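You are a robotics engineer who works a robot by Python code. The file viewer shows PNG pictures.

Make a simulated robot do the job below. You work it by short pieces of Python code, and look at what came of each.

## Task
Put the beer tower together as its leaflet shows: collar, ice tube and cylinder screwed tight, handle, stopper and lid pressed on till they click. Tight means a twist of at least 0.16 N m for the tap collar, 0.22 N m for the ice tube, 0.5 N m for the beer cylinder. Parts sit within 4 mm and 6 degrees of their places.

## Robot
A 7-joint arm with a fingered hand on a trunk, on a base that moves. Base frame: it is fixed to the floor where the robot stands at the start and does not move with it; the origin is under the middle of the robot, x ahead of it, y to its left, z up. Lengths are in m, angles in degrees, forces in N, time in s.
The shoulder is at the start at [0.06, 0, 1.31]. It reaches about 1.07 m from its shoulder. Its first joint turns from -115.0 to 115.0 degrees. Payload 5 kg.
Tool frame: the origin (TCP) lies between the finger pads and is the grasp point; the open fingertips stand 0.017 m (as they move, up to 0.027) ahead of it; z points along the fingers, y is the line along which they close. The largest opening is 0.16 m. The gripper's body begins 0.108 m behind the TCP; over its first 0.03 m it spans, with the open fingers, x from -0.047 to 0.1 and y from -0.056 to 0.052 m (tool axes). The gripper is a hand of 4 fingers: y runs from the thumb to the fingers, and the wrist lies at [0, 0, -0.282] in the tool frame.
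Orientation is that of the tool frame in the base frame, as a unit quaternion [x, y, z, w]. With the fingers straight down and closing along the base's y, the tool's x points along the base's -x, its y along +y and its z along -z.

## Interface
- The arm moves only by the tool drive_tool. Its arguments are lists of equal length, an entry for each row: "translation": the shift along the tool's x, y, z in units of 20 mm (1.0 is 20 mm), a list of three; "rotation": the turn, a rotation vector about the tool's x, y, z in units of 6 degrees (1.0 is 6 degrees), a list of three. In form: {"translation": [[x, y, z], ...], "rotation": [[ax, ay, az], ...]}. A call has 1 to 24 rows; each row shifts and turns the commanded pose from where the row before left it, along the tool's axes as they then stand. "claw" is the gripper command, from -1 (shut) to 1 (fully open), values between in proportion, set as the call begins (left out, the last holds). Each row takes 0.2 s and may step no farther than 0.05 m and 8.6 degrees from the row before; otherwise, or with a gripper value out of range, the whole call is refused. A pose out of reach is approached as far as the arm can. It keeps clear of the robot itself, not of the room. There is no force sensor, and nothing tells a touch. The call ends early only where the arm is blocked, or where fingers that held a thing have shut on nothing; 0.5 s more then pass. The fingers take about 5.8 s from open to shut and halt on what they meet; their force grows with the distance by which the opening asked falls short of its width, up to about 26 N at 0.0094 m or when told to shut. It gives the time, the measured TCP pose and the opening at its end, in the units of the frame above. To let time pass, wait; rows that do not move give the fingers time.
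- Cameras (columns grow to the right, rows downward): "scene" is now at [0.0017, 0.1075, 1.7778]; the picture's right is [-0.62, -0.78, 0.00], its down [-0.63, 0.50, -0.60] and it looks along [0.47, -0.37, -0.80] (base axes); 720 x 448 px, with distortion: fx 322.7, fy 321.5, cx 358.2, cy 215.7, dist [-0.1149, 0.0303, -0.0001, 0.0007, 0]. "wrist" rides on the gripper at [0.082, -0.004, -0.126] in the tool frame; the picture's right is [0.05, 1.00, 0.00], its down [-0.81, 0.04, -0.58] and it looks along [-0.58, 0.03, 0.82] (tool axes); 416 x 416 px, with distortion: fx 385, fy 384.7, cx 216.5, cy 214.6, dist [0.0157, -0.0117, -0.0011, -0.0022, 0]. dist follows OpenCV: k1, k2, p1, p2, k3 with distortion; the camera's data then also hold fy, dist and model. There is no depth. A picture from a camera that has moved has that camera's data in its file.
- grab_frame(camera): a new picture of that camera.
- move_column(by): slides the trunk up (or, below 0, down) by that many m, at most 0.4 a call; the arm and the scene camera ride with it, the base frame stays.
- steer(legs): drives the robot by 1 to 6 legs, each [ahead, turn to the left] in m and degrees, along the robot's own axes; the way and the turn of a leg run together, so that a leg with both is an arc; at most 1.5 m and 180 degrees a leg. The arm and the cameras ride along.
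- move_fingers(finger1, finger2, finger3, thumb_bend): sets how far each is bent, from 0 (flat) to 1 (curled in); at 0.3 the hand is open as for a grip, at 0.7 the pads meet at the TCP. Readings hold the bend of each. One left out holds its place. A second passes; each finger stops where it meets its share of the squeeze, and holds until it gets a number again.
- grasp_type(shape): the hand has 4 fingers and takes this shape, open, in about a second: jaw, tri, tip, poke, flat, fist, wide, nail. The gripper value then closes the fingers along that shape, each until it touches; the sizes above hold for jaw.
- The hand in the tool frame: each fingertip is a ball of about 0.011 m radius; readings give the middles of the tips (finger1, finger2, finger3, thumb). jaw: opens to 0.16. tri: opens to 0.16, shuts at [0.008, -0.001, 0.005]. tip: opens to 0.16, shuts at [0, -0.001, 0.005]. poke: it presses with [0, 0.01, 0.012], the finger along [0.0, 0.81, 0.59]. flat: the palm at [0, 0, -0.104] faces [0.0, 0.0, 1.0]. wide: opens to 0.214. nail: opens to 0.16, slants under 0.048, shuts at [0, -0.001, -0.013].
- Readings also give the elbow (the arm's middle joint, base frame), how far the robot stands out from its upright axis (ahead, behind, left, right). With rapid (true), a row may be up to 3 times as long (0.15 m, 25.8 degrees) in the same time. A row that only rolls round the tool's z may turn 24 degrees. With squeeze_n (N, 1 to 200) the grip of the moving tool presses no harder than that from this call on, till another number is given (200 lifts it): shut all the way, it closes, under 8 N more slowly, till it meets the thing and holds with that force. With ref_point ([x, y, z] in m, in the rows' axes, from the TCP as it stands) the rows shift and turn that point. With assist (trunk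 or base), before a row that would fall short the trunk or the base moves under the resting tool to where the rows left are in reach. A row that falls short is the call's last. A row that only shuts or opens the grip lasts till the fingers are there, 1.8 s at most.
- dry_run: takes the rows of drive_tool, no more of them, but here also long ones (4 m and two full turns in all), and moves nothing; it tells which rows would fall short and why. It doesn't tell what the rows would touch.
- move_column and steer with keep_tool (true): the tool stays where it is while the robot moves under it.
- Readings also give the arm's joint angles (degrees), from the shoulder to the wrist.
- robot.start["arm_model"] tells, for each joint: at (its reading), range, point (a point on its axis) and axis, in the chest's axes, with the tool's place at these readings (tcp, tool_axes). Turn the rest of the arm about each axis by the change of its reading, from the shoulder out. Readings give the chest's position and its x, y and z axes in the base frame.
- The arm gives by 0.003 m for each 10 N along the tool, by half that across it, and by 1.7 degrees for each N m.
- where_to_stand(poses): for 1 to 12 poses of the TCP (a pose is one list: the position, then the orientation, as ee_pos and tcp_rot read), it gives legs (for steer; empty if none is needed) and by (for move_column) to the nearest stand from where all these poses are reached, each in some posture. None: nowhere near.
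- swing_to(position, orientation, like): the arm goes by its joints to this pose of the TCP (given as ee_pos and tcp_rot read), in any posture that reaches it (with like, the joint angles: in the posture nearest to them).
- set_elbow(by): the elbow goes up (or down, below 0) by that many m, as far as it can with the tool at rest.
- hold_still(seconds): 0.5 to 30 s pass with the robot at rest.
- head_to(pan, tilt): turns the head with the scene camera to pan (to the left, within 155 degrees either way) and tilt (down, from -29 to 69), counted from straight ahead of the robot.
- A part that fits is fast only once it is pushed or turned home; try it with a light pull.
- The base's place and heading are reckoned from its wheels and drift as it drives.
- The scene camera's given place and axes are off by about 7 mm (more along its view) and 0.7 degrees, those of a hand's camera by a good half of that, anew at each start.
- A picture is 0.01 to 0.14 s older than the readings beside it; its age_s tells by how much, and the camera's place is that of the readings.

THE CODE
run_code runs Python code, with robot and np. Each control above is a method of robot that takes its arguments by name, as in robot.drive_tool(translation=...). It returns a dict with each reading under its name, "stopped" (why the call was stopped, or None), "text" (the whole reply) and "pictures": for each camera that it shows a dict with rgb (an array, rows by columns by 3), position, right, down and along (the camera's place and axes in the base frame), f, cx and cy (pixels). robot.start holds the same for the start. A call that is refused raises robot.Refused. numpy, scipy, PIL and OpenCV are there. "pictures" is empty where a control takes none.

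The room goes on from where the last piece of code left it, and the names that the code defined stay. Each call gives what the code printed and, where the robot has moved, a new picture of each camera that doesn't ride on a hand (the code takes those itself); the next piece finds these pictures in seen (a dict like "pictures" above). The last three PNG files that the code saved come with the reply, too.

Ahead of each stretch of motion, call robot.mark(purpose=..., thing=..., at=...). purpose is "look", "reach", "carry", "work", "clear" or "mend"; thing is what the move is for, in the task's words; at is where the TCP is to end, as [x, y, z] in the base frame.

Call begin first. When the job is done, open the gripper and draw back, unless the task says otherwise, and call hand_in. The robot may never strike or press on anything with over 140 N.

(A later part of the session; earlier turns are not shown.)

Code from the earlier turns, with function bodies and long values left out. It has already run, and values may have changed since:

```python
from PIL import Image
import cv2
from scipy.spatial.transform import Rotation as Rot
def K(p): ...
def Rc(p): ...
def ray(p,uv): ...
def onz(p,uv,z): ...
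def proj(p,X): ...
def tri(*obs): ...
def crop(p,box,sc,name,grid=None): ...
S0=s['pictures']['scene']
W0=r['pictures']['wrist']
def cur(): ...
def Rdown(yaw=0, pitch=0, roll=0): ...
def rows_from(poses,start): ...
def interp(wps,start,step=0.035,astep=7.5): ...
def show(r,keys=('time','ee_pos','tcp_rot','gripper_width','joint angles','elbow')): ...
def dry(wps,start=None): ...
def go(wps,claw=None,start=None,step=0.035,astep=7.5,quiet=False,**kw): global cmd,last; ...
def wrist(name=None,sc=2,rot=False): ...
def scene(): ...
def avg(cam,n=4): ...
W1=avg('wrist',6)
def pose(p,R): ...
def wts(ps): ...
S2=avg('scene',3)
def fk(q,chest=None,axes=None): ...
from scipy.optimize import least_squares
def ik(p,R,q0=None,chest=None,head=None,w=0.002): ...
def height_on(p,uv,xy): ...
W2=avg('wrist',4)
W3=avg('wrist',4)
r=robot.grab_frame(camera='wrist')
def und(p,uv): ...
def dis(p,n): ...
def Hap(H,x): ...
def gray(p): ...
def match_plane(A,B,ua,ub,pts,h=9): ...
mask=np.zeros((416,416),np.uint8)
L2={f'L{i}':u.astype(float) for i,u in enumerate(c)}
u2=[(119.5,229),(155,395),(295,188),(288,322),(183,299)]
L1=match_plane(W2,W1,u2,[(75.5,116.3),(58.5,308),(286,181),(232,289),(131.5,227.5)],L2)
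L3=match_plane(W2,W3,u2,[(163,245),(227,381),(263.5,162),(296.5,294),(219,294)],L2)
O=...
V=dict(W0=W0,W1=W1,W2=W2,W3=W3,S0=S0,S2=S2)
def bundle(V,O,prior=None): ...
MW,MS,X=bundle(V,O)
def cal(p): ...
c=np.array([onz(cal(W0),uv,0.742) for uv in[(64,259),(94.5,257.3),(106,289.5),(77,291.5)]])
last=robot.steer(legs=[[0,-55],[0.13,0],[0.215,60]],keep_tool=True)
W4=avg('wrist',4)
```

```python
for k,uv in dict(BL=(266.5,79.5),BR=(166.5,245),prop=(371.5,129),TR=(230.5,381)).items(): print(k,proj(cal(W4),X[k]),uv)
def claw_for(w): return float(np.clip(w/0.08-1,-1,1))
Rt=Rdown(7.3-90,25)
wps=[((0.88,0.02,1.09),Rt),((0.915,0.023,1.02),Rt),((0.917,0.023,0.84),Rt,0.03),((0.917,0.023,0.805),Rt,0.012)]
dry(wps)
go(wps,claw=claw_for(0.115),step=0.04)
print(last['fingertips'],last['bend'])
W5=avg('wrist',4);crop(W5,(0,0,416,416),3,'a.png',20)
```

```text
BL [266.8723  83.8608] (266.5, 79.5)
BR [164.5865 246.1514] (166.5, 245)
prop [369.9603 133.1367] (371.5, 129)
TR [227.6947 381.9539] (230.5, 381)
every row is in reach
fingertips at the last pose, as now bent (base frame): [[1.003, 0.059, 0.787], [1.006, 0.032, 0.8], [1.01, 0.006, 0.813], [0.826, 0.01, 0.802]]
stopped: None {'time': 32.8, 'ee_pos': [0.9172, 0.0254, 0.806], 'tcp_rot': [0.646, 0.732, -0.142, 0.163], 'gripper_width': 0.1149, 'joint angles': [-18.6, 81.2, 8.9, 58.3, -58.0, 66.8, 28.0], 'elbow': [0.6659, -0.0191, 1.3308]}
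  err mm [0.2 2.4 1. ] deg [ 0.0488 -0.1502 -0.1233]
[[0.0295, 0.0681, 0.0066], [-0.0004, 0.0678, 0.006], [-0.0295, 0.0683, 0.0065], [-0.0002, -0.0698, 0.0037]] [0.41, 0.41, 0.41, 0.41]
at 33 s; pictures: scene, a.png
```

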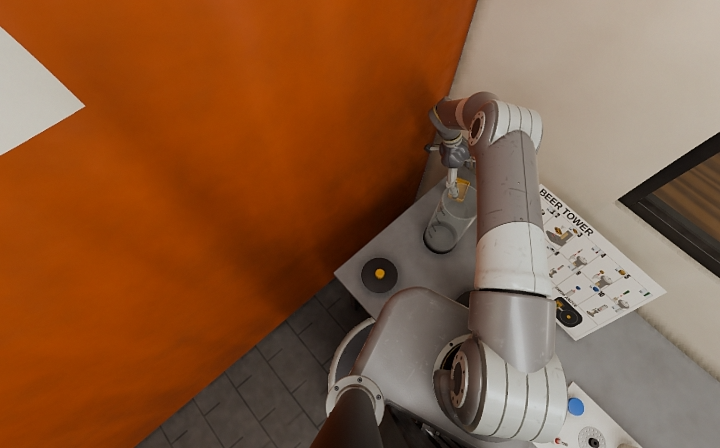

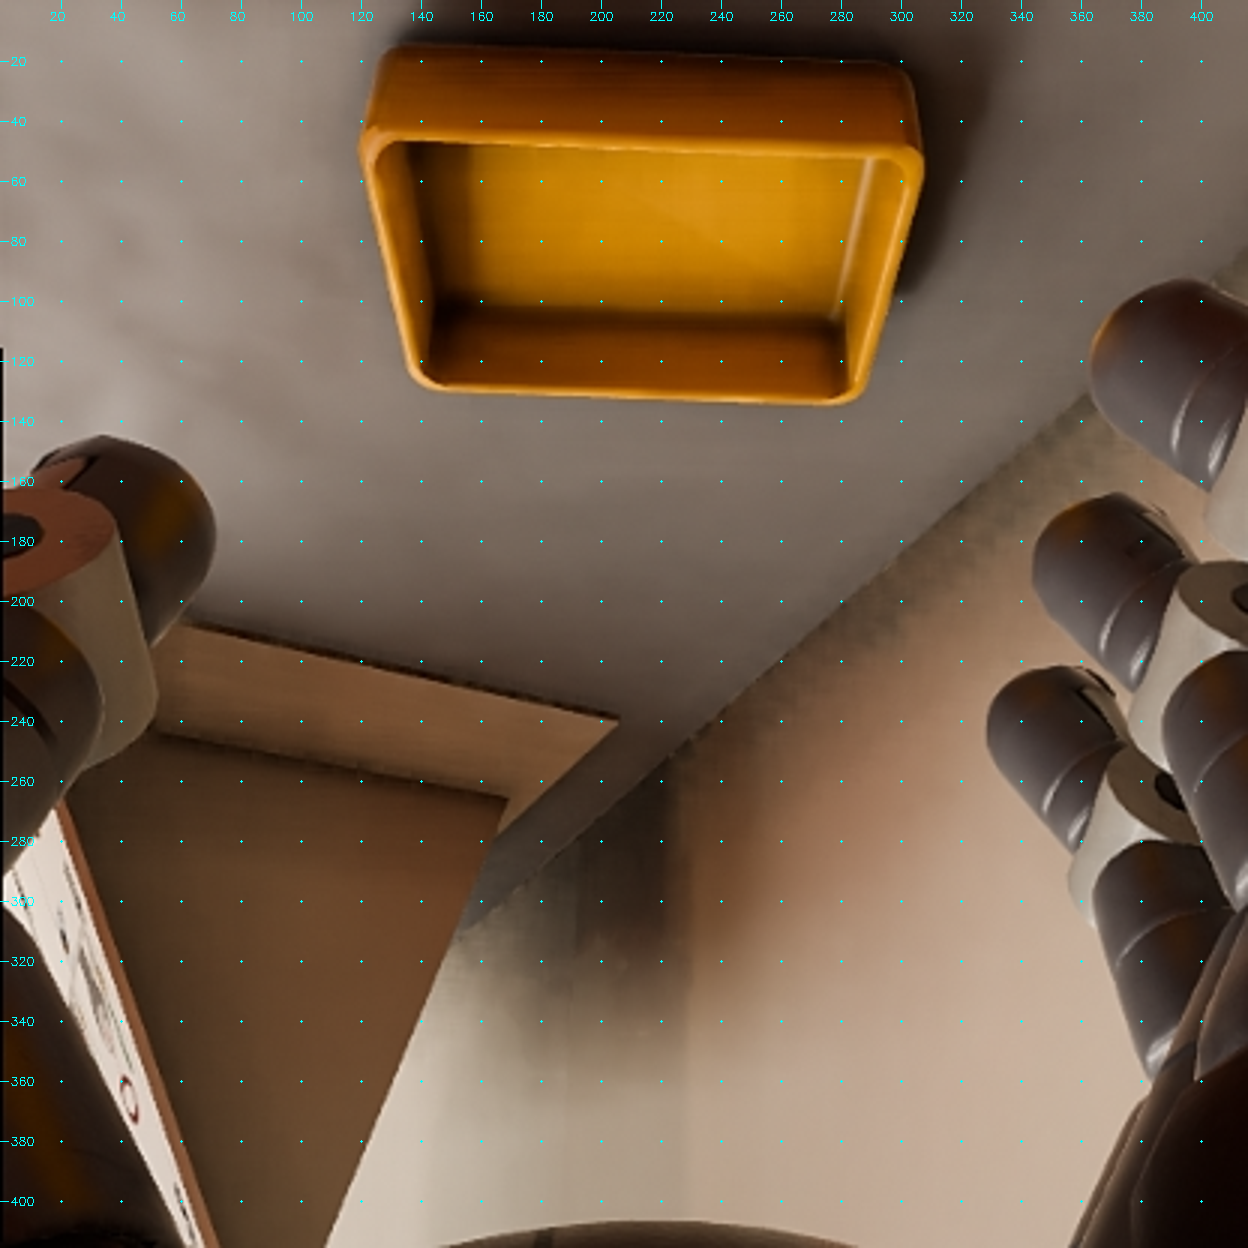

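```python
CAMP=np.array([0.082,-0.0037,-0.1263])
CAMR=Rot.from_matrix([W['tool'][1].inv().as_matrix()@Rc(W) for W in (W0,W1,W2,W3,W4,W5)]).mean()
print(np.mean([W['tool'][1].inv().apply(W['position']-W['tool'][0]) for W in (W0,W1,W2,W3,W4,W5)],0),CAMR.as_matrix().T)
def toolcam(p):
    q=dict(p);q['position']=CAMP;q['right'],q['down'],q['along']=CAMR.as_matrix().T;return cal(q)
def wc(p):
    # calibrated world camera; position = mean of two noisy readings
    q=dict(p);t,R=p['tool'];Rw=Rot.concatenate([R*CAMR,Rot.from_matrix(Rc(p))]).mean()
    q['position']=(p['position']+t+R.apply(CAMP))/2;q['right'],q['down'],q['along']=Rw.as_matrix().T;return cal(q)
def tpose(p):
    t,R=p['tool'];Rw=Rot.concatenate([R*CAMR,Rot.from_matrix(Rc(p))]).mean()*CAMR.inv()
    return (p['position']+t+R.apply(CAMP))/2-Rw.apply(CAMP),Rw
def circ(c,r,n=(0,0,1),N=72):
    n=np.array(n,float);n/=np.linalg.norm(n);a=np.cross(n,[0.3,0.9,0.1]);a/=np.linalg.norm(a);b=np.cross(n,a);t=np.linspace(0,2*np.pi,N,endpoint=False)[:,None]
    return np.array(c)+r*(np.cos(t)*a+np.sin(t)*b)
def ball(p,c,r): 
    d=np.array(c)-p['position'];L=np.linalg.norm(d);return circ(c,r/np.sqrt(1-r*r/L/L),d)
def over(p,sets,name,box=(0,0,416,416),sc=3,grid=20,gam=1):
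    q=dict(p)
    if gam!=1:q['rgb']=((p['rgb']/255.)**gam*255).astype(np.uint8)
    crop(q,box,sc,name,grid);a=np.array(Image.open(name));cols=[(0,255,0),(255,0,255),(0,120,255),(255,0,0),(255,255,0)]
    for i,S in enumerate(sets):
        for u in np.atleast_2d(proj(p,S)):
            if np.abs(u).max()<3000: cv2.circle(a,(int((u[0]-box[0]+.5)*sc),int((u[1]-box[1]+.5)*sc)),1,cols[i%5],-1)
    Image.fromarray(a).save(name)
T5=toolcam(W5)
over(T5,[ball(T5,c,0.011) for c in [(0.03,0.0683,0.006),(0,0.0683,0.006),(-0.03,0.0683,0.006),(0,-0.0703,0.004)]],'a.png',gam=.7)
w=wc(W5)
print('bottom',onz(w,(135,14),.7225),onz(w,(295,20),.7225),'prop',onz(w,(206.5,239),.7235))
for z in (0.74,0.7425,0.745):
    c=np.array([onz(w,uv,z) for uv in[(117.5,41.5),(310.5,48.3),(286.5,134.5),(136.5,129.3)]]);print(c,c.mean(0),np.linalg.norm(c-np.roll(c,1,0),axis=1),np.degrees(np.arctan2(*(c[1]-c[0]+c[2]-c[3])[1::-1])))
```

```text
[ 0.0819 -0.0039 -0.1268] [[ 0.0529  0.9986 -0.0001]
 [-0.8151  0.0431 -0.5777]
 [-0.5769  0.0307  0.8163]]
bottom [0.8778 0.0418 0.7225] [0.9496 0.0528 0.7225] prop [ 0.9447 -0.181   0.7235]
[[ 0.8724  0.0396  0.74  ]
 [ 0.9554  0.0524  0.74  ]
 [ 0.9635 -0.0029  0.74  ]
 [ 0.8802 -0.0155  0.74  ]] [0.9179 0.0184 0.74  ] [0.0557 0.0839 0.0559 0.0843] 8.718840102028592
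[[ 0.8729  0.0415  0.7425]
 [ 0.9544  0.0542  0.7425]
 [ 0.9624 -0.0002  0.7425]
 [ 0.8805 -0.0126  0.7425]] [0.9175 0.0207 0.7425] [0.0547 0.0825 0.055  0.0829] 8.718840102028583
[[ 0.8733  0.0435  0.745 ]
 [ 0.9534  0.0559  0.745 ]
 [ 0.9613  0.0025  0.745 ]
 [ 0.8808 -0.0097  0.745 ]] [0.9172 0.0231 0.745 ] [0.0538 0.0811 0.054  0.0814] 8.718840102028585
at 33 s; pictures: a.png
```

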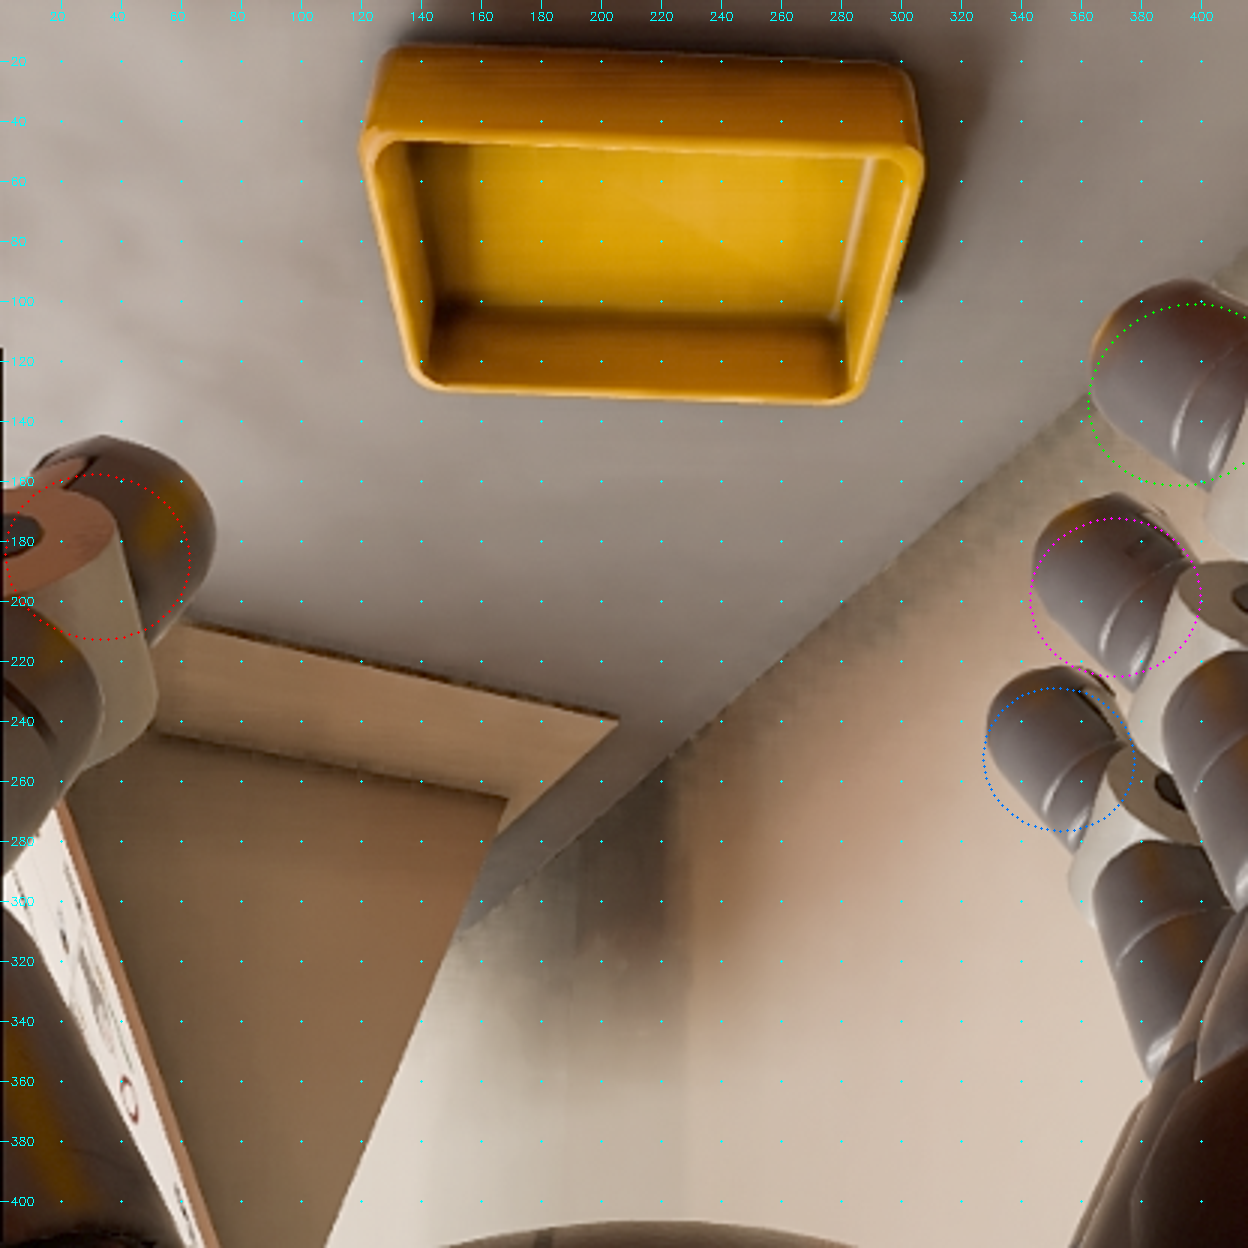

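```python
tips=np.array([(0.03,0.0683,0.006),(0,0.0683,0.006),(-0.03,0.0683,0.006),(0,-0.0703,0.004)])
TIPOBS=[(tips,proj(T5,tips)+np.array([(1,-8.5),(0.7,-8),(0.7,-7),(3,-8)]))]
import inspect
def tipres(m):
    R=CAMR*Rot.from_rotvec(m[3:]);o=CAMP+CAMR.apply(m[:3]);out=[]
    for P,U in TIPOBS:
        Xc=R.inv().apply(P-o);out.append((dis(W5,Xc[:,:2]/Xc[:,2:])-U).ravel())
    return np.concatenate(out)
CAMP=np.array([0.082,-0.004,-0.1264])
def bundle(V,O,flat=('tfl','tfr','BL','BR','prop')):
    names=sorted({k for o in O.values() for k in o if sum(k in oo for oo in O.values())>1})
    X0=np.array([tri(*[(V[v],O[v][k]) for v in O if k in O[v]])[0] for k in names]);vs=list(O)
    idx={v:[i for i,k in enumerate(names) if k in O[v]] for v in vs};U={v:np.array([O[v][names[i]] for i in idx[v]],float) for v in vs}
    sg={v:np.array([0.3 if names[i][0]=='L' and names[i][1].isdigit() else 0.6 for i in idx[v]])[:,None] for v in vs}
    def f(x,det=False):
        mw,ms=x[:6],x[6:12];d=x[12:12+6*len(vs)].reshape(-1,6);X=x[12+6*len(vs):].reshape(-1,3);res=[];D={}
        for j,v in enumerate(vs):
            p=V[v];m=mw if v[0]=='W' else ms;R0=Rot.from_matrix(Rc(p))
            R=R0*Rot.from_rotvec(m[3:]+d[j,3:]);o=p['position']+R0.apply(m[:3]+d[j,:3])
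            Xc=R.inv().apply(X[idx[v]]-o);e=dis(p,Xc[:,:2]/Xc[:,2:])-U[v];res.append((e/sg[v]).ravel());D[v]={names[i]:ee.round(1).tolist() for i,ee in zip(idx[v],e) if np.abs(ee).max()>.6}
        if det:return D
        res+=[tipres(mw)/2,mw[:3]/.003,mw[3:]/np.radians(.4),ms[:3]/.007,ms[3:]/np.radians(.7),(d[:,:3]/.0007).ravel(),(d[:,3:]/np.radians(.08)).ravel()]
        T=[names.index(k) for k in flat if k in names]
        if T:res.append((X[T,2]-X[T,2].mean())/.002)
        return np.concatenate(res)
    r=least_squares(f,np.r_[np.zeros(12+6*len(vs)),X0.ravel()],x_scale=0.001,loss='soft_l1',f_scale=2)
    sd=np.sqrt(np.diag(np.linalg.inv(r.jac.T@r.jac)))
    print('wrist',r.x[:3]*1000,np.degrees(r.x[3:6]),'sd',sd[:3]*1000,np.degrees(sd[3:6]));print('scene',r.x[6:9]*1000,np.degrees(r.x[9:12]),'tips',tipres(r.x[:6]))
    d=r.x[12:12+6*len(vs)].reshape(-1,6)
    for v,dd in zip(vs,d):print(v,dd[:3]*1000,np.degrees(dd[3:]))
    print(f(r.x,True));X=dict(zip(names,r.x[12+6*len(vs):].reshape(-1,3)))
    print({k:v for k,v in X.items() if not k[1].isdigit()});return r.x[:6],r.x[6:12],X
MW,MS,X=bundle(V,O)
w=wc(W5);ZT=np.mean([X[k][2] for k in('tfl','tfr','BL','BR','prop')]);print(ZT)
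print('bottom',onz(w,(135,14),ZT),onz(w,(295,20),ZT),'prop',onz(w,(206.5,239),ZT+.001))
for z in (0.016,0.018,0.02):
    c=np.array([onz(w,uv,ZT+z) for uv in[(117.5,41.5),(310.5,48.3),(286.5,134.5),(136.5,129.3)]]);print(c,c.mean(0),np.linalg.norm(c-np.roll(c,1,0),axis=1))
# drift of the base since the drive
ob=dict(BL=(266.5,79.5),BR=(166.5,245),prop=(371.5,129),TR=(230.5,381),tfr=(187,349.8),recR=(37.5,127.5))
def fd(x):
    Rz=Rot.from_euler('z',x[2]);return (proj(wc(W4),Rz.apply(np.array([X[k] for k in ob]))+[x[0],x[1],0])-np.array(list(ob.values()))).ravel()
rr=least_squares(fd,np.zeros(3));print(rr.x,np.degrees(rr.x[2]),rr.fun)
Dr=lambda P:Rot.from_euler('z',rr.x[2]).apply(P)+[rr.x[0],rr.x[1],0]
print(Dr(X['prop']),Dr(np.mean([onz(cal(W0),uv,ZT+.018) for uv in[(64,259),(94.5,257.3),(106,289.5),(77,291.5)]],0)))
```

```text
wrist [ 2.5585  2.3014 -5.0253] [-0.4026 -0.0258 -0.098 ] sd [0.695  0.5323 0.934 ] [0.1148 0.1422 0.1223]
scene [ 5.0705 -2.5983  3.5408] [ 0.6852 -0.4267 -0.1122] tips [-0.4184  0.4062  0.0145  0.4086  0.095  -0.1218 -0.0806  0.3824]
W1 [-0.0484 -0.3621 -0.2138] [0.0366 0.0117 0.0397]
W2 [ 0.2613 -0.4395  0.2521] [-0.0088  0.0081 -0.0912]
W3 [ 0.1399  0.5168 -0.2892] [-0.0112  0.0085  0.0313]
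W0 [-0.0891  0.0679 -0.0537] [-0.0179 -0.024   0.0059]
S0 [-0.0373 -0.103  -0.0294] [ 0.0304 -0.0114 -0.0183]
S2 [0.0851 0.0772 0.0638] [-0.022   0.0061  0.0168]
{'W1': {}, 'W2': {'stud': [0.6, -0.4]}, 'W3': {'stud': [-0.3, 0.9], 'tfr': [-0.2, 0.6]}, 'W0': {}, 'S0': {}, 'S2': {'prop': [0.3, 0.7]}}
{'BL': array([ 0.7636, -0.1476,  0.7264]), 'BR': array([ 0.646 , -0.5497,  0.727 ]), 'TL': array([ 0.912 , -0.189 ,  0.9834]), 'TR': array([ 0.7901, -0.5917,  0.9855]), 'knob': array([0.491 , 0.0846, 0.7662]), 'mat1': array([ 0.5289, -0.5819,  0.7289]), 'mat4': array([ 0.4436, -0.9128,  0.7282]), 'prop': array([ 0.9456, -0.2013,  0.7256]), 'recR': array([ 0.4384, -0.2699,  0.7433]), 'stud': array([ 0.5331, -0.2452,  0.9853]), 'tfl': array([1.0383, 0.0555, 0.7257]), 'tfr': array([ 0.7409, -1.0904,  0.7255])}
0.7260178643979301
bottom [0.8775 0.0412 0.726 ] [0.9492 0.0522 0.726 ] prop [ 0.9442 -0.1811  0.727 ]
[[ 0.8719  0.0379  0.742 ]
 [ 0.9555  0.0508  0.742 ]
 [ 0.9638 -0.005   0.742 ]
 [ 0.8797 -0.0177  0.742 ]] [0.9177 0.0165 0.742 ] [0.0561 0.0846 0.0564 0.085 ]
[[ 0.8722  0.0394  0.744 ]
 [ 0.9548  0.0522  0.744 ]
 [ 0.9629 -0.0029  0.744 ]
 [ 0.8799 -0.0154  0.744 ]] [0.9175 0.0183 0.744 ] [0.0553 0.0835 0.0556 0.0839]
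[[ 0.8726  0.041   0.746 ]
 [ 0.954   0.0536  0.746 ]
 [ 0.962  -0.0007  0.746 ]
 [ 0.8802 -0.013   0.746 ]] [0.9172 0.0202 0.746 ] [0.0546 0.0824 0.0549 0.0827]
[-0.0053 -0.0053  0.0148] 0.8484409581527229 [-0.2302  0.1242 -0.1545  0.3036  0.2215 -0.6003  0.1566  0.2736 -0.4734
  1.2015  0.2271 -0.1139]
[ 0.9432 -0.1925  0.7256] [0.9158 0.0182 0.744 ]
at 33 s; pictures: none, as the robot has not moved
```

```python
last=robot.move_fingers(finger1=0.08);print(last['fingertips'],last['bend'],last['ee_pos'])
Rt=Rdown(8.7-90,25)
g=np.array([0.9165,0.025,0.7398])-Rt.apply([0,0,0.005]);print(g)
if last['fingertips'][0][2]<-0.008:
    go([(g+[0,0,0.012],Rt,0.02),(g+[0,0,0.002],Rt,0.005)],squeeze_n=12)
    print(last['fingertips'],last['bend'])
    W6=avg('wrist',4);print(tpose(W6)[0])
def rect(c,a,b,yaw,N=25):
    P=np.array([(-1,-1),(1,-1),(1,1),(-1,1),(-1,-1)])*[a/2,b/2];Q=np.concatenate([np.linspace(P[i],P[i+1],N) for i in range(4)])
    return np.array(c)+Rot.from_euler('z',yaw,degrees=True).apply(np.c_[Q,np.zeros(len(Q))])
over(wc(W6),[rect((0.9172,0.0202,0.746),.0825,.0547,8.7),rect((0.9172,0.0202,0.726),.0825,.0547,8.7)],'a.png',gam=.7)
```

```text
[[0.0301, 0.0963, 0.001], [-0.0004, 0.0678, 0.006], [-0.0295, 0.0683, 0.0065], [-0.0002, -0.0698, 0.0037]] [0.26, 0.41, 0.41, 0.4] [0.9169, 0.0253, 0.8058]
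[0.9162 0.0271 0.7443]
Traceback (most recent call last):
  File "code21", line 12, in <module>
    over(wc(W6),[rect((0.9172,0.0202,0.746),.0825,.0547,8.7),rect((0.9172,0.0202,0.726),.0825,.0547,8.7)],'a.png',gam=.7)
            ^^
NameError: name 'W6' is not defined
at 34 s; pictures: scene
```

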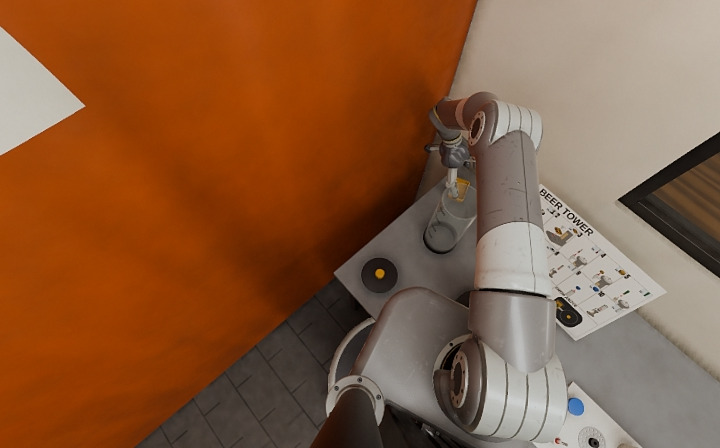

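```python
go([(g+[0,0,0.025],Rt,0.013),(g+[0,0,0.013],Rt,0.006)],squeeze_n=12)
print(last['fingertips'],last['bend'])
W6=avg('wrist',4);print(tpose(W6)[0])
over(wc(W6),[rect((0.9172,0.0202,0.746),.0825,.0547,8.7),rect((0.9172,0.0202,0.726),.0825,.0547,8.7)],'a.png',gam=.7)
```

```text
stopped: None {'time': 35.6, 'ee_pos': [0.9159, 0.0257, 0.7588], 'tcp_rot': [0.638, 0.74, -0.138, 0.165], 'gripper_width': 0.1621, 'joint angles': [-19.3, 87.6, 8.4, 52.7, -57.9, 64.9, 28.1], 'elbow': [0.6624, -0.0186, 1.2879]}
  err mm [-0.2804 -1.3888  1.4685] deg [ 0.223  -0.3309 -0.1534]
[[0.0295, 0.1038, -0.0018], [-0.0004, 0.0678, 0.006], [-0.0295, 0.0683, 0.0065], [-0.0002, -0.0698, 0.0037]] [0.2, 0.41, 0.41, 0.39]
[0.916  0.0256 0.7587]
at 36 s; pictures: scene, a.png
```

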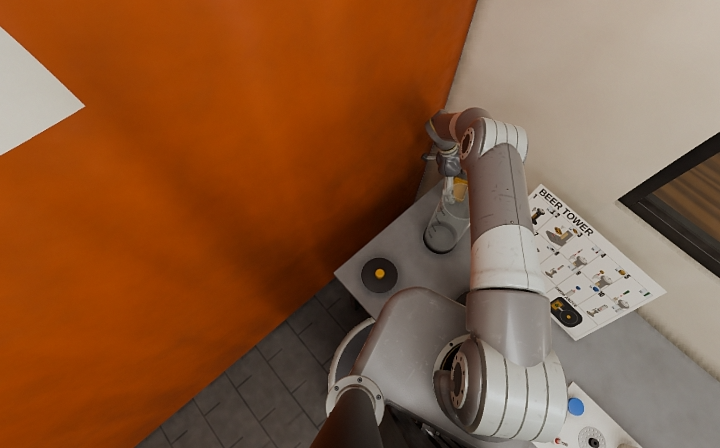

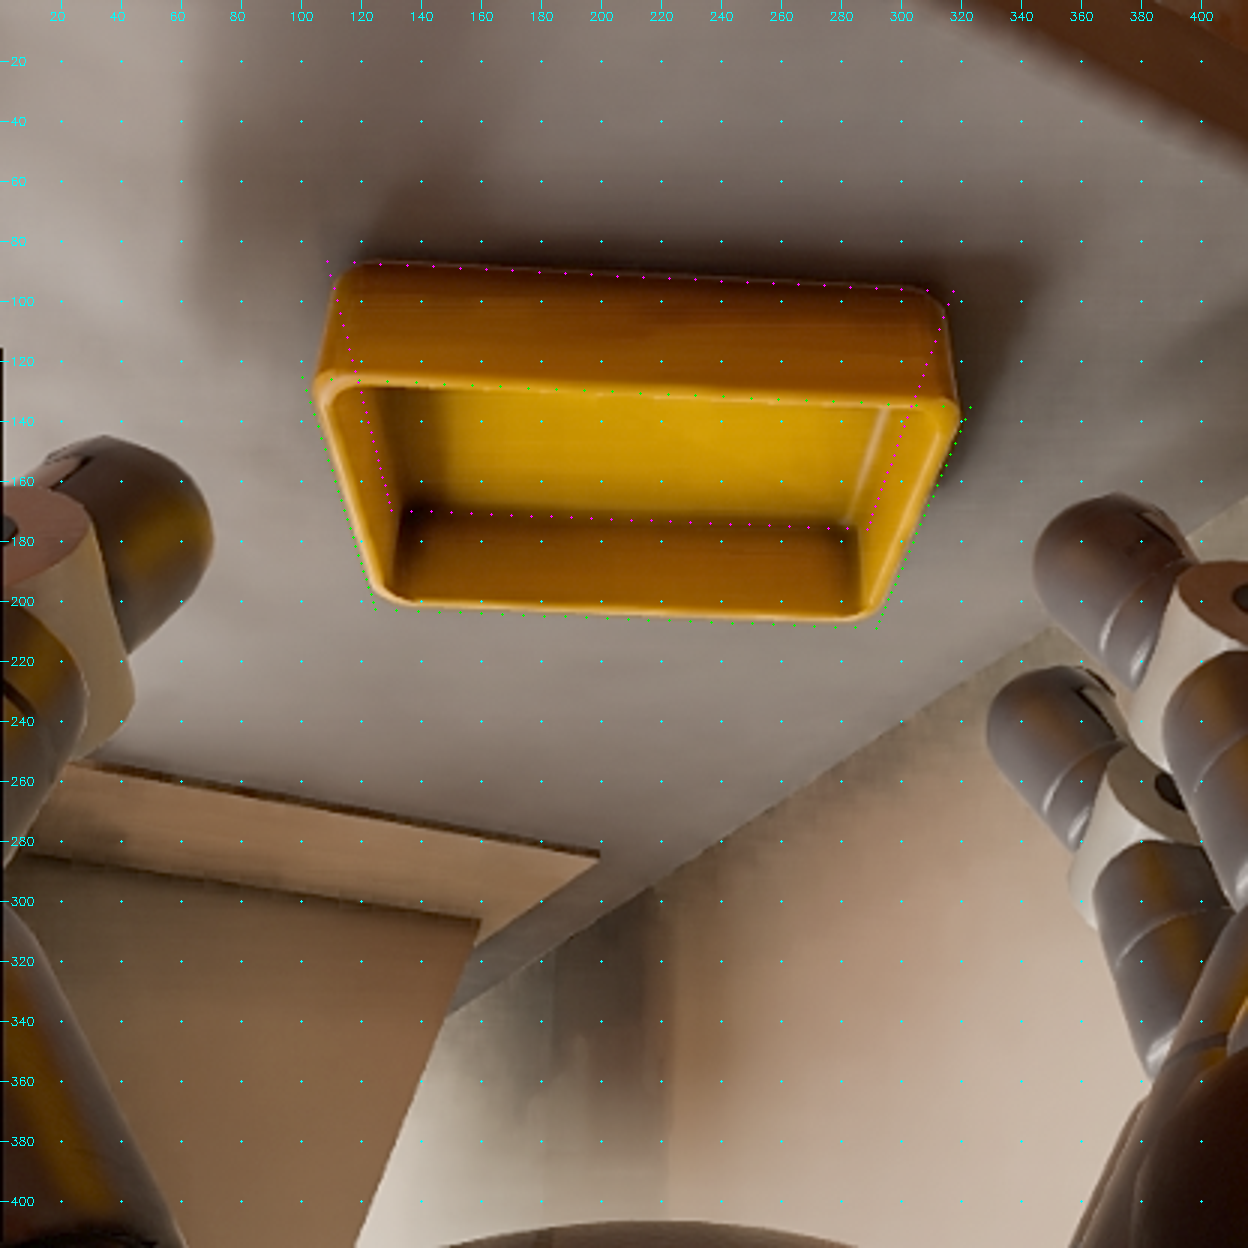

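```python
last=robot.move_fingers(finger1=0.05,finger2=0.44,thumb_bend=0.44);print(last['text'])
```

```text
time: 36.9
ee_pos: [0.9157, 0.0257, 0.7589]
tcp_rot: [0.638, 0.74, -0.138, 0.165]
gripper_width: 0.1611
shape: fingers
bend: [0.12, 0.44, 0.41, 0.43]
fingertips: [[0.0308, 0.114, -0.0069], [0.0001, 0.0631, 0.0056], [-0.0295, 0.0683, 0.0065], [-0.0002, -0.0605, 0.0038]]
joint angles: [-19.3, 87.5, 8.4, 52.8, -57.9, 64.8, 28.2]
elbow: [0.6624, -0.0186, 1.2879]
trunk travel left (down, up): [-0.919, 0.071]
robot x, y, heading: [0.2512, -0.1887, 5.7]
stands out: [0.81, 0.302, 0.345, 0.345]
chest position: [0.2526, -0.1919, 1.3099]
chest axes: [[0.9947, 0.103, -0.0001], [-0.103, 0.9947, -0.0002], [0.0001, 0.0002, 1.0]]
head pan, tilt: [28.0, 65.9]
at 37 s; pictures: scene
```

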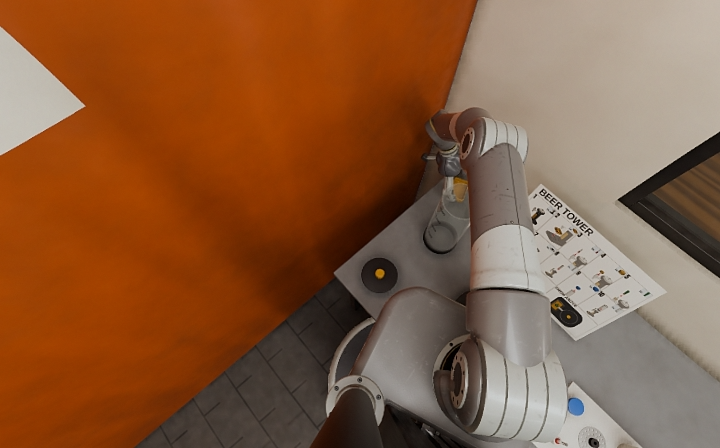

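```python
go([(g+[0,-0.001,-0.0005],Rt,0.005)])
print(last['fingertips'],last['bend'])
last=robot.move_fingers(finger2=0.6,thumb_bend=0.6);print(last['text'])
W7=avg('wrist',4);print(tpose(W7)[0])
over(wc(W7),[rect((0.9172,0.0202,0.746),.0825,.0547,8.7),rect((0.9172,0.0202,0.726),.0825,.0547,8.7)],'a.png',gam=.7)
```

```text
stopped: None {'time': 38.1, 'ee_pos': [0.9161, 0.0256, 0.7419], 'tcp_rot': [0.633, 0.742, -0.143, 0.165], 'gripper_width': 0.1684, 'joint angles': [-19.7, 90.5, 8.2, 49.1, -57.8, 65.8, 26.5], 'elbow': [0.661, -0.0179, 1.2679]}
  err mm [-0.0804 -0.4888 -1.9315] deg [-0.2632  0.1518  0.3228]
[[0.0301, 0.1206, -0.0108], [0.0001, 0.0631, 0.0056], [-0.0295, 0.0683, 0.0065], [-0.0002, -0.0605, 0.0038]] [0.05, 0.44, 0.41, 0.43]
time: 39.3
ee_pos: [0.9158, 0.0256, 0.7424]
tcp_rot: [0.634, 0.742, -0.143, 0.164]
gripper_width: 0.1546
shape: fingers
bend: [0.05, 0.45, 0.41, 0.45]
fingertips: [[0.03, 0.1218, -0.012], [0.0001, 0.0596, 0.0068], [-0.0295, 0.0683, 0.0065], [0.0001, -0.0449, 0.0036]]
joint angles: [-19.6, 90.4, 8.3, 49.2, -57.8, 65.8, 26.4]
elbow: [0.661, -0.0179, 1.2679]
trunk travel left (down, up): [-0.919, 0.071]
robot x, y, heading: [0.2512, -0.1887, 5.7]
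stands out: [0.817, 0.302, 0.345, 0.345]
chest position: [0.2524, -0.192, 1.3099]
chest axes: [[0.9947, 0.103, 0.0], [-0.103, 0.9947, -0.0001], [-0.0001, 0.0001, 1.0]]
head pan, tilt: [28.0, 65.9]
[0.9161 0.0251 0.7426]
at 39 s; pictures: scene, a.png
```

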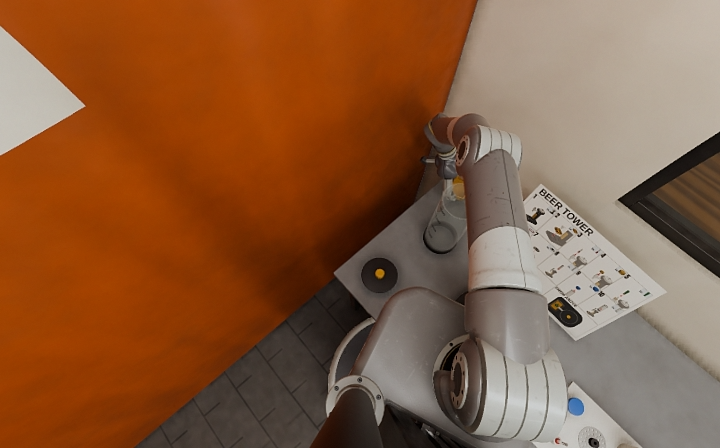

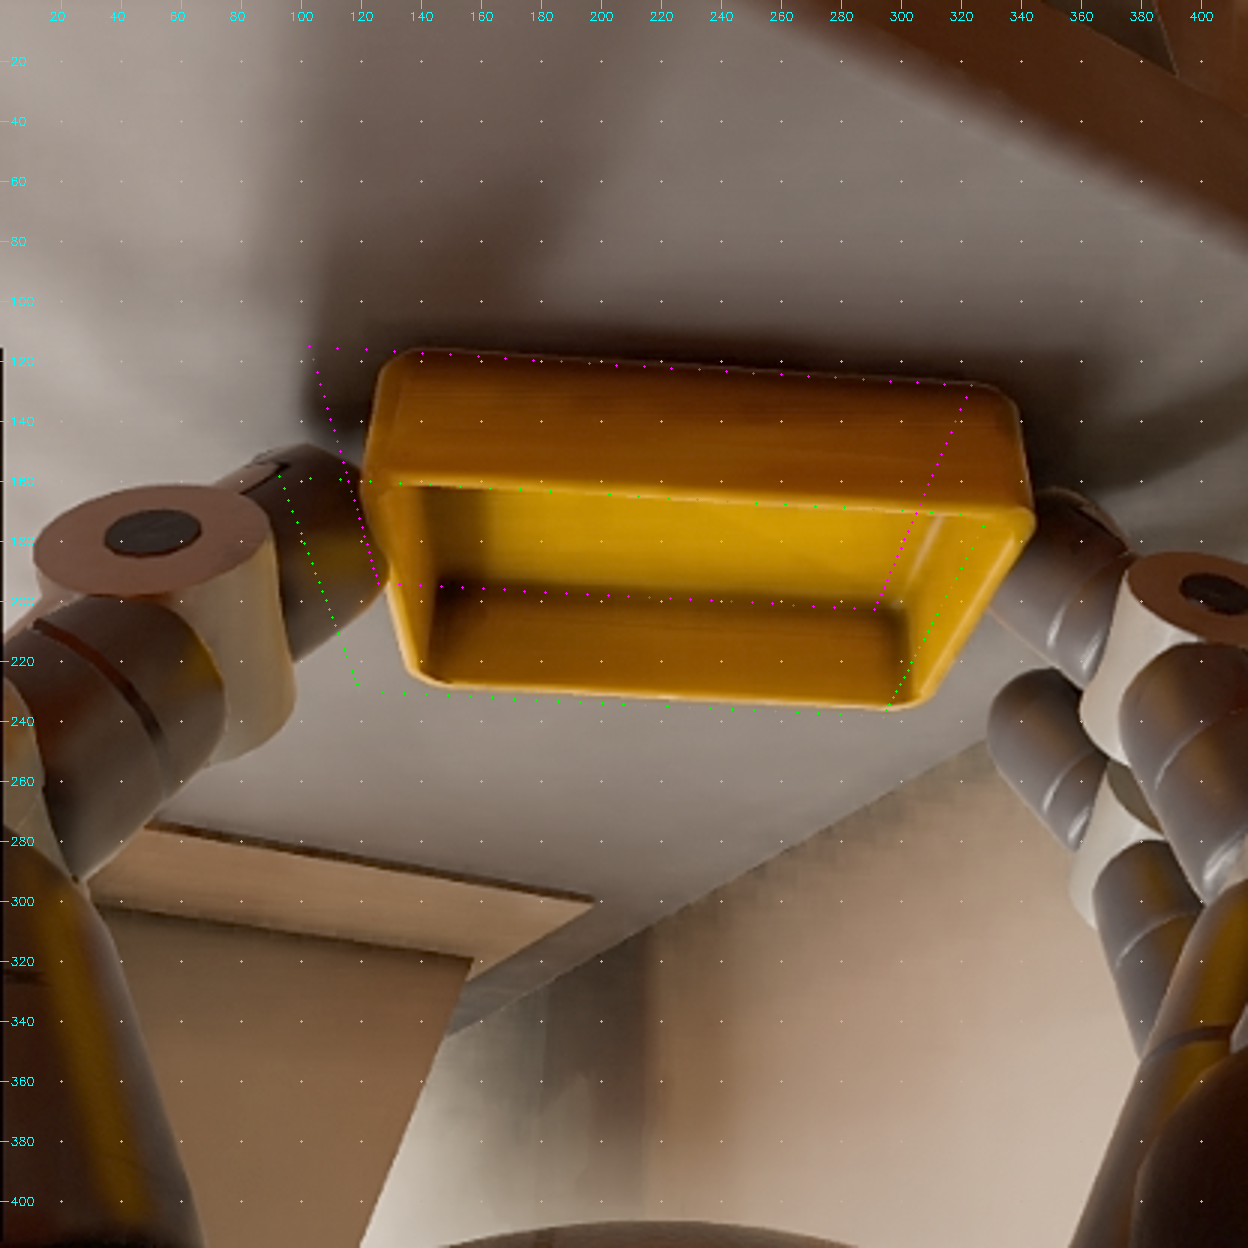

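```python
robot.mark(purpose='carry',thing='drip tray',at=[0.41,-0.215,0.76])
p,R=cur()
go([(p+[0,0,0.006],Rt,0.003),(p+[-0.005,0,0.06],Rt,0.014)])
print(last['fingertips'],last['bend'])
W8=avg('wrist',4);crop(W8,(0,0,416,416),2,'a.png',20)
```

```text
stopped: None {'time': 41.0, 'ee_pos': [0.9124, 0.0246, 0.8028], 'tcp_rot': [0.637, 0.74, -0.139, 0.165], 'gripper_width': 0.1462, 'joint angles': [-18.6, 80.4, 9.2, 60.5, -58.7, 64.9, 29.3], 'elbow': [0.6631, -0.0194, 1.3325]}
  err mm [ 1.6 -1.   0.4] deg [ 0.1195 -0.2421 -0.0874]
[[0.03, 0.1218, -0.012], [0.0, 0.0498, 0.0069], [-0.0295, 0.0683, 0.0065], [0.0001, -0.0368, 0.0035]] [0.05, 0.5, 0.41, 0.57]
at 41 s; pictures: scene, a.png
```

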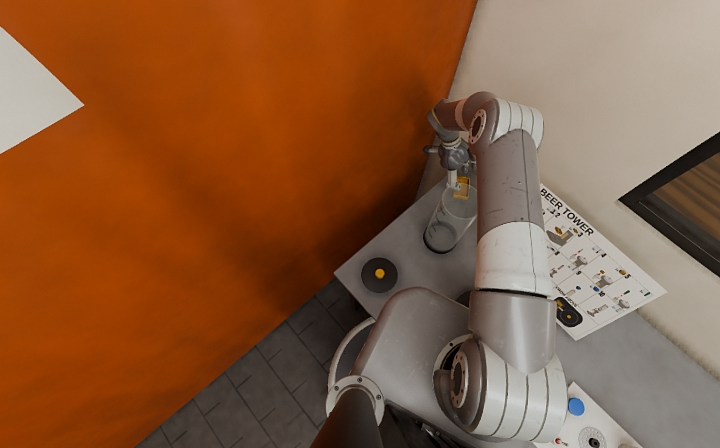

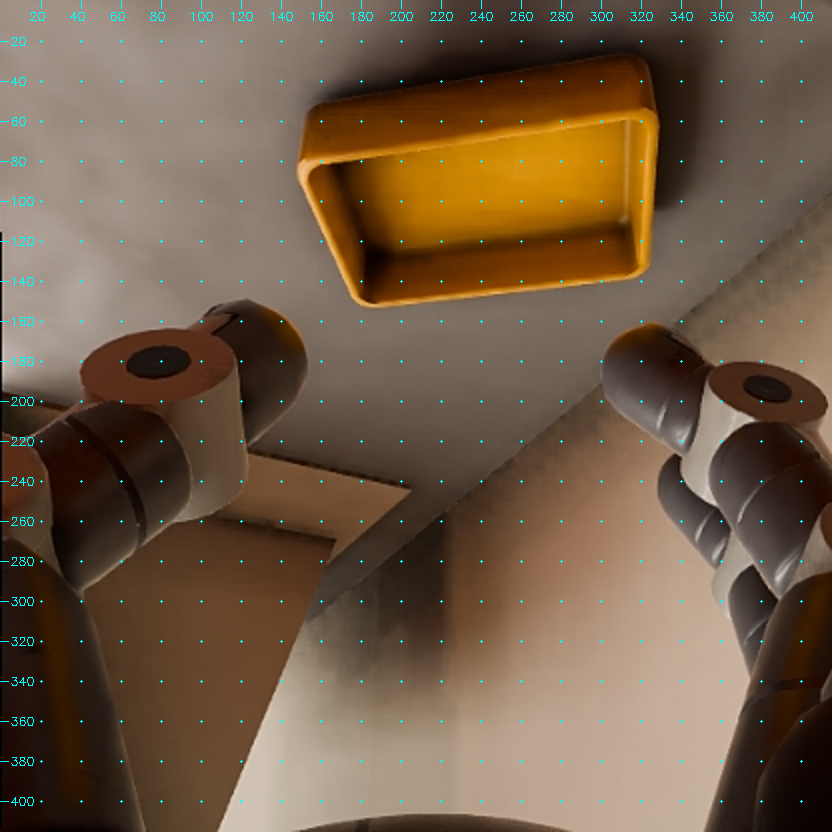

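```python
from scipy.ndimage import map_coordinates, gaussian_filter
def rrect(a,b,r,N=14):
    P=[]
    for k,(sx,sy) in enumerate([(1,1),(-1,1),(-1,-1),(1,-1)]):
        t=np.linspace(0,np.pi/2,5)+k*np.pi/2;P.append(np.c_[sx*(a/2-r)+r*np.cos(t),sy*(b/2-r)+r*np.sin(t)])
    Q=[]
    for k in range(4): Q+= [P[k],np.linspace(P[k][-1],P[(k+1)%4][0],N)[1:-1]]
    return np.concatenate(Q)
def traypts(c,R,a=.08,b=.054,h=.02):
    Q=rrect(a,b,.005);return np.array(c)+R.apply(np.r_[np.c_[Q,np.zeros(len(Q))],np.c_[Q,np.full(len(Q),h)]])
def ymask(p):
    hsv=cv2.cvtColor(p['rgb'],cv2.COLOR_RGB2HSV);m=((hsv[...,0]>8)&(hsv[...,0]<30)&(hsv[...,1]>150)&(hsv[...,2]>55)).astype(np.uint8)
    m=cv2.morphologyEx(m,cv2.MORPH_OPEN,np.ones((3,3)));cs,_=cv2.findContours(m,0,1);return max(cs,key=cv2.contourArea)[:,0].astype(float)
def hulld(U,pts):
    H=cv2.convexHull(np.asarray(U,np.float32),returnPoints=False)[:,0];P=np.asarray(U)[H];E=np.roll(P,-1,0)-P;L=np.linalg.norm(E,axis=1);ok=L>1e-6
    n=np.c_[E[:,1],-E[:,0]][ok]/L[ok,None];P=P[ok]
    if np.dot(n[0],P[0]-P.mean(0))<0:n=-n
    return ((np.asarray(pts)[:,None]-P[None])*n[None]).sum(-1).max(1)
Rz=lambda a:Rot.from_euler('z',a,degrees=True)
C={k:ymask(W)[::4] for k,W in dict(a=W5,b=W6,c=W8).items()}
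def f(x):
    A=traypts([x[0],x[1],x[6]],Rz(x[2]*1000),*x[7:10]);B=traypts([x[3],x[4],x[6]],Rz(x[5]*1000),*x[7:10])
    return np.r_[hulld(proj(wc(W5),A),C['a'])+.5,hulld(proj(wc(W6),A),C['b'])+.5,hulld(proj(wc(W8),B),C['c'])+.5,(x[6]-.7255)/.00005]
r=least_squares(f,[.917,.02,.0087,.93,.01,.022,.7255,.08,.054,.02],x_scale=.001,loss='soft_l1');x=r.x;print(x,np.abs(r.fun).mean())
over(wc(W8),[traypts([x[3],x[4],x[6]],Rz(x[5]*1000),*x[7:10])],'a.png')
TRAY=x.copy()
```

```text
[0.9182 0.0156 0.008  0.9304 0.012  0.0221 0.7258 0.0848 0.0573 0.0153] 0.9042114825244824
at 41 s; pictures: a.png
```

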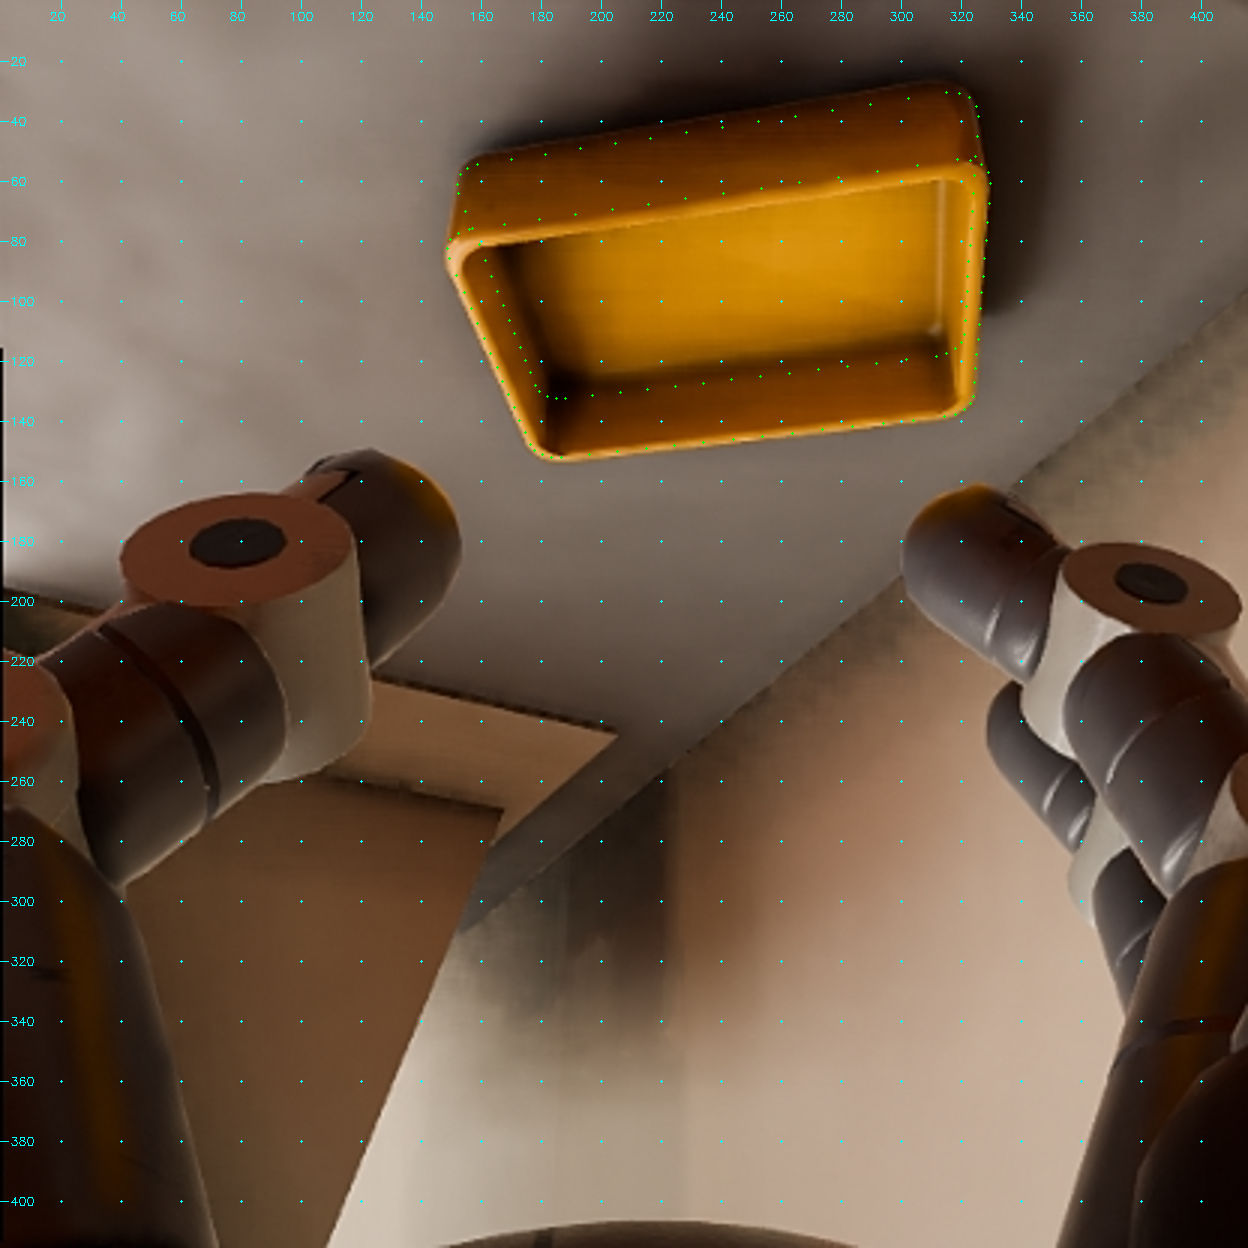

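```python
w=wc(W8)
print(onz(w,(200,44),.7255),onz(w,(280,31),.7255))
for z in (0.7435,0.7455):
    c=np.array([onz(w,uv,z) for uv in[(145,81),(329,50.5),(323.7,137.5),(178,154)]]);print(c,c.mean(0),np.linalg.norm(c-np.roll(c,1,0),axis=1),np.degrees(np.arctan2(*(c[1]-c[0]+c[2]-c[3])[1::-1])))
c=np.array([onz(w,uv,0.7445) for uv in[(145,81),(329,50.5),(323.7,137.5),(178,154)]]).mean(0)
Rt=Rdown(22-90,27)
g=np.r_[c[:2],0.7385]+Rz(22).apply([0,0.002,0])-Rt.apply([0,0,0.005]);print(g)
robot.mark(purpose='mend',thing='drip tray',at=g.tolist())
go([(g+[0,0,0.04],Rt,0.015)],squeeze_n=200)
last=robot.move_fingers(finger2=0.43,thumb_bend=0.42);print(last['fingertips'],last['bend'])
go([(g+[0,0,0.024],Rt,0.005)]);print(last['fingertips'],last['bend'])
W9=avg('wrist',4);print(tpose(W9)[0])
over(wc(W9),[traypts([c[0],c[1],.7255],Rz(22),.082,.055,.019)],'a.png',gam=.7)
```

```text
[0.9039 0.0342 0.7255] [0.9389 0.0488 0.7255]
[[ 0.8803  0.0226  0.7435]
 [ 0.9571  0.0562  0.7435]
 [ 0.9791  0.0038  0.7435]
 [ 0.9015 -0.0286  0.7435]] [0.9295 0.0135 0.7435] [0.0554 0.0839 0.0569 0.0841] 23.16599545813491
[[ 0.8804  0.0244  0.7455]
 [ 0.9562  0.0576  0.7455]
 [ 0.9779  0.0059  0.7455]
 [ 0.9013 -0.0261  0.7455]] [0.929  0.0155 0.7455] [0.0546 0.0827 0.0561 0.083 ] 23.165995458134915
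[0.9276 0.0184 0.743 ]
stopped: None {'time': 42.1, 'ee_pos': [0.9286, 0.0187, 0.7829], 'tcp_rot': [0.542, 0.807, -0.133, 0.191], 'gripper_width': 0.1453, 'joint angles': [-19.5, 82.0, 7.6, 61.5, -62.8, 58.8, 24.0], 'elbow': [0.661, -0.0146, 1.3251]}
  err mm [ 0.9637  0.2747 -0.055 ] deg [-0.0949  0.4329  0.1227]
[[0.03, 0.1218, -0.012], [0.0, 0.0636, 0.006], [-0.0295, 0.0683, 0.0065], [0.0, -0.0677, 0.0044]] [0.05, 0.43, 0.41, 0.39]
stopped: None {'time': 44.4, 'ee_pos': [0.9268, 0.0192, 0.7667], 'tcp_rot': [0.544, 0.806, -0.13, 0.193], 'gripper_width': 0.1745, 'joint angles': [-19.7, 83.9, 7.3, 60.1, -62.7, 57.8, 25.0], 'elbow': [0.6612, -0.0157, 1.311]}
  err mm [-0.8363  0.7747 -0.255 ] deg [ 0.0871  0.0089 -0.028 ]
[[0.03, 0.1218, -0.012], [0.0, 0.0636, 0.006], [-0.0295, 0.0683, 0.0065], [-0.0006, -0.0643, 0.003]] [0.05, 0.43, 0.41, 0.4]
[0.927  0.0195 0.7672]
at 44 s; pictures: scene, a.png
```

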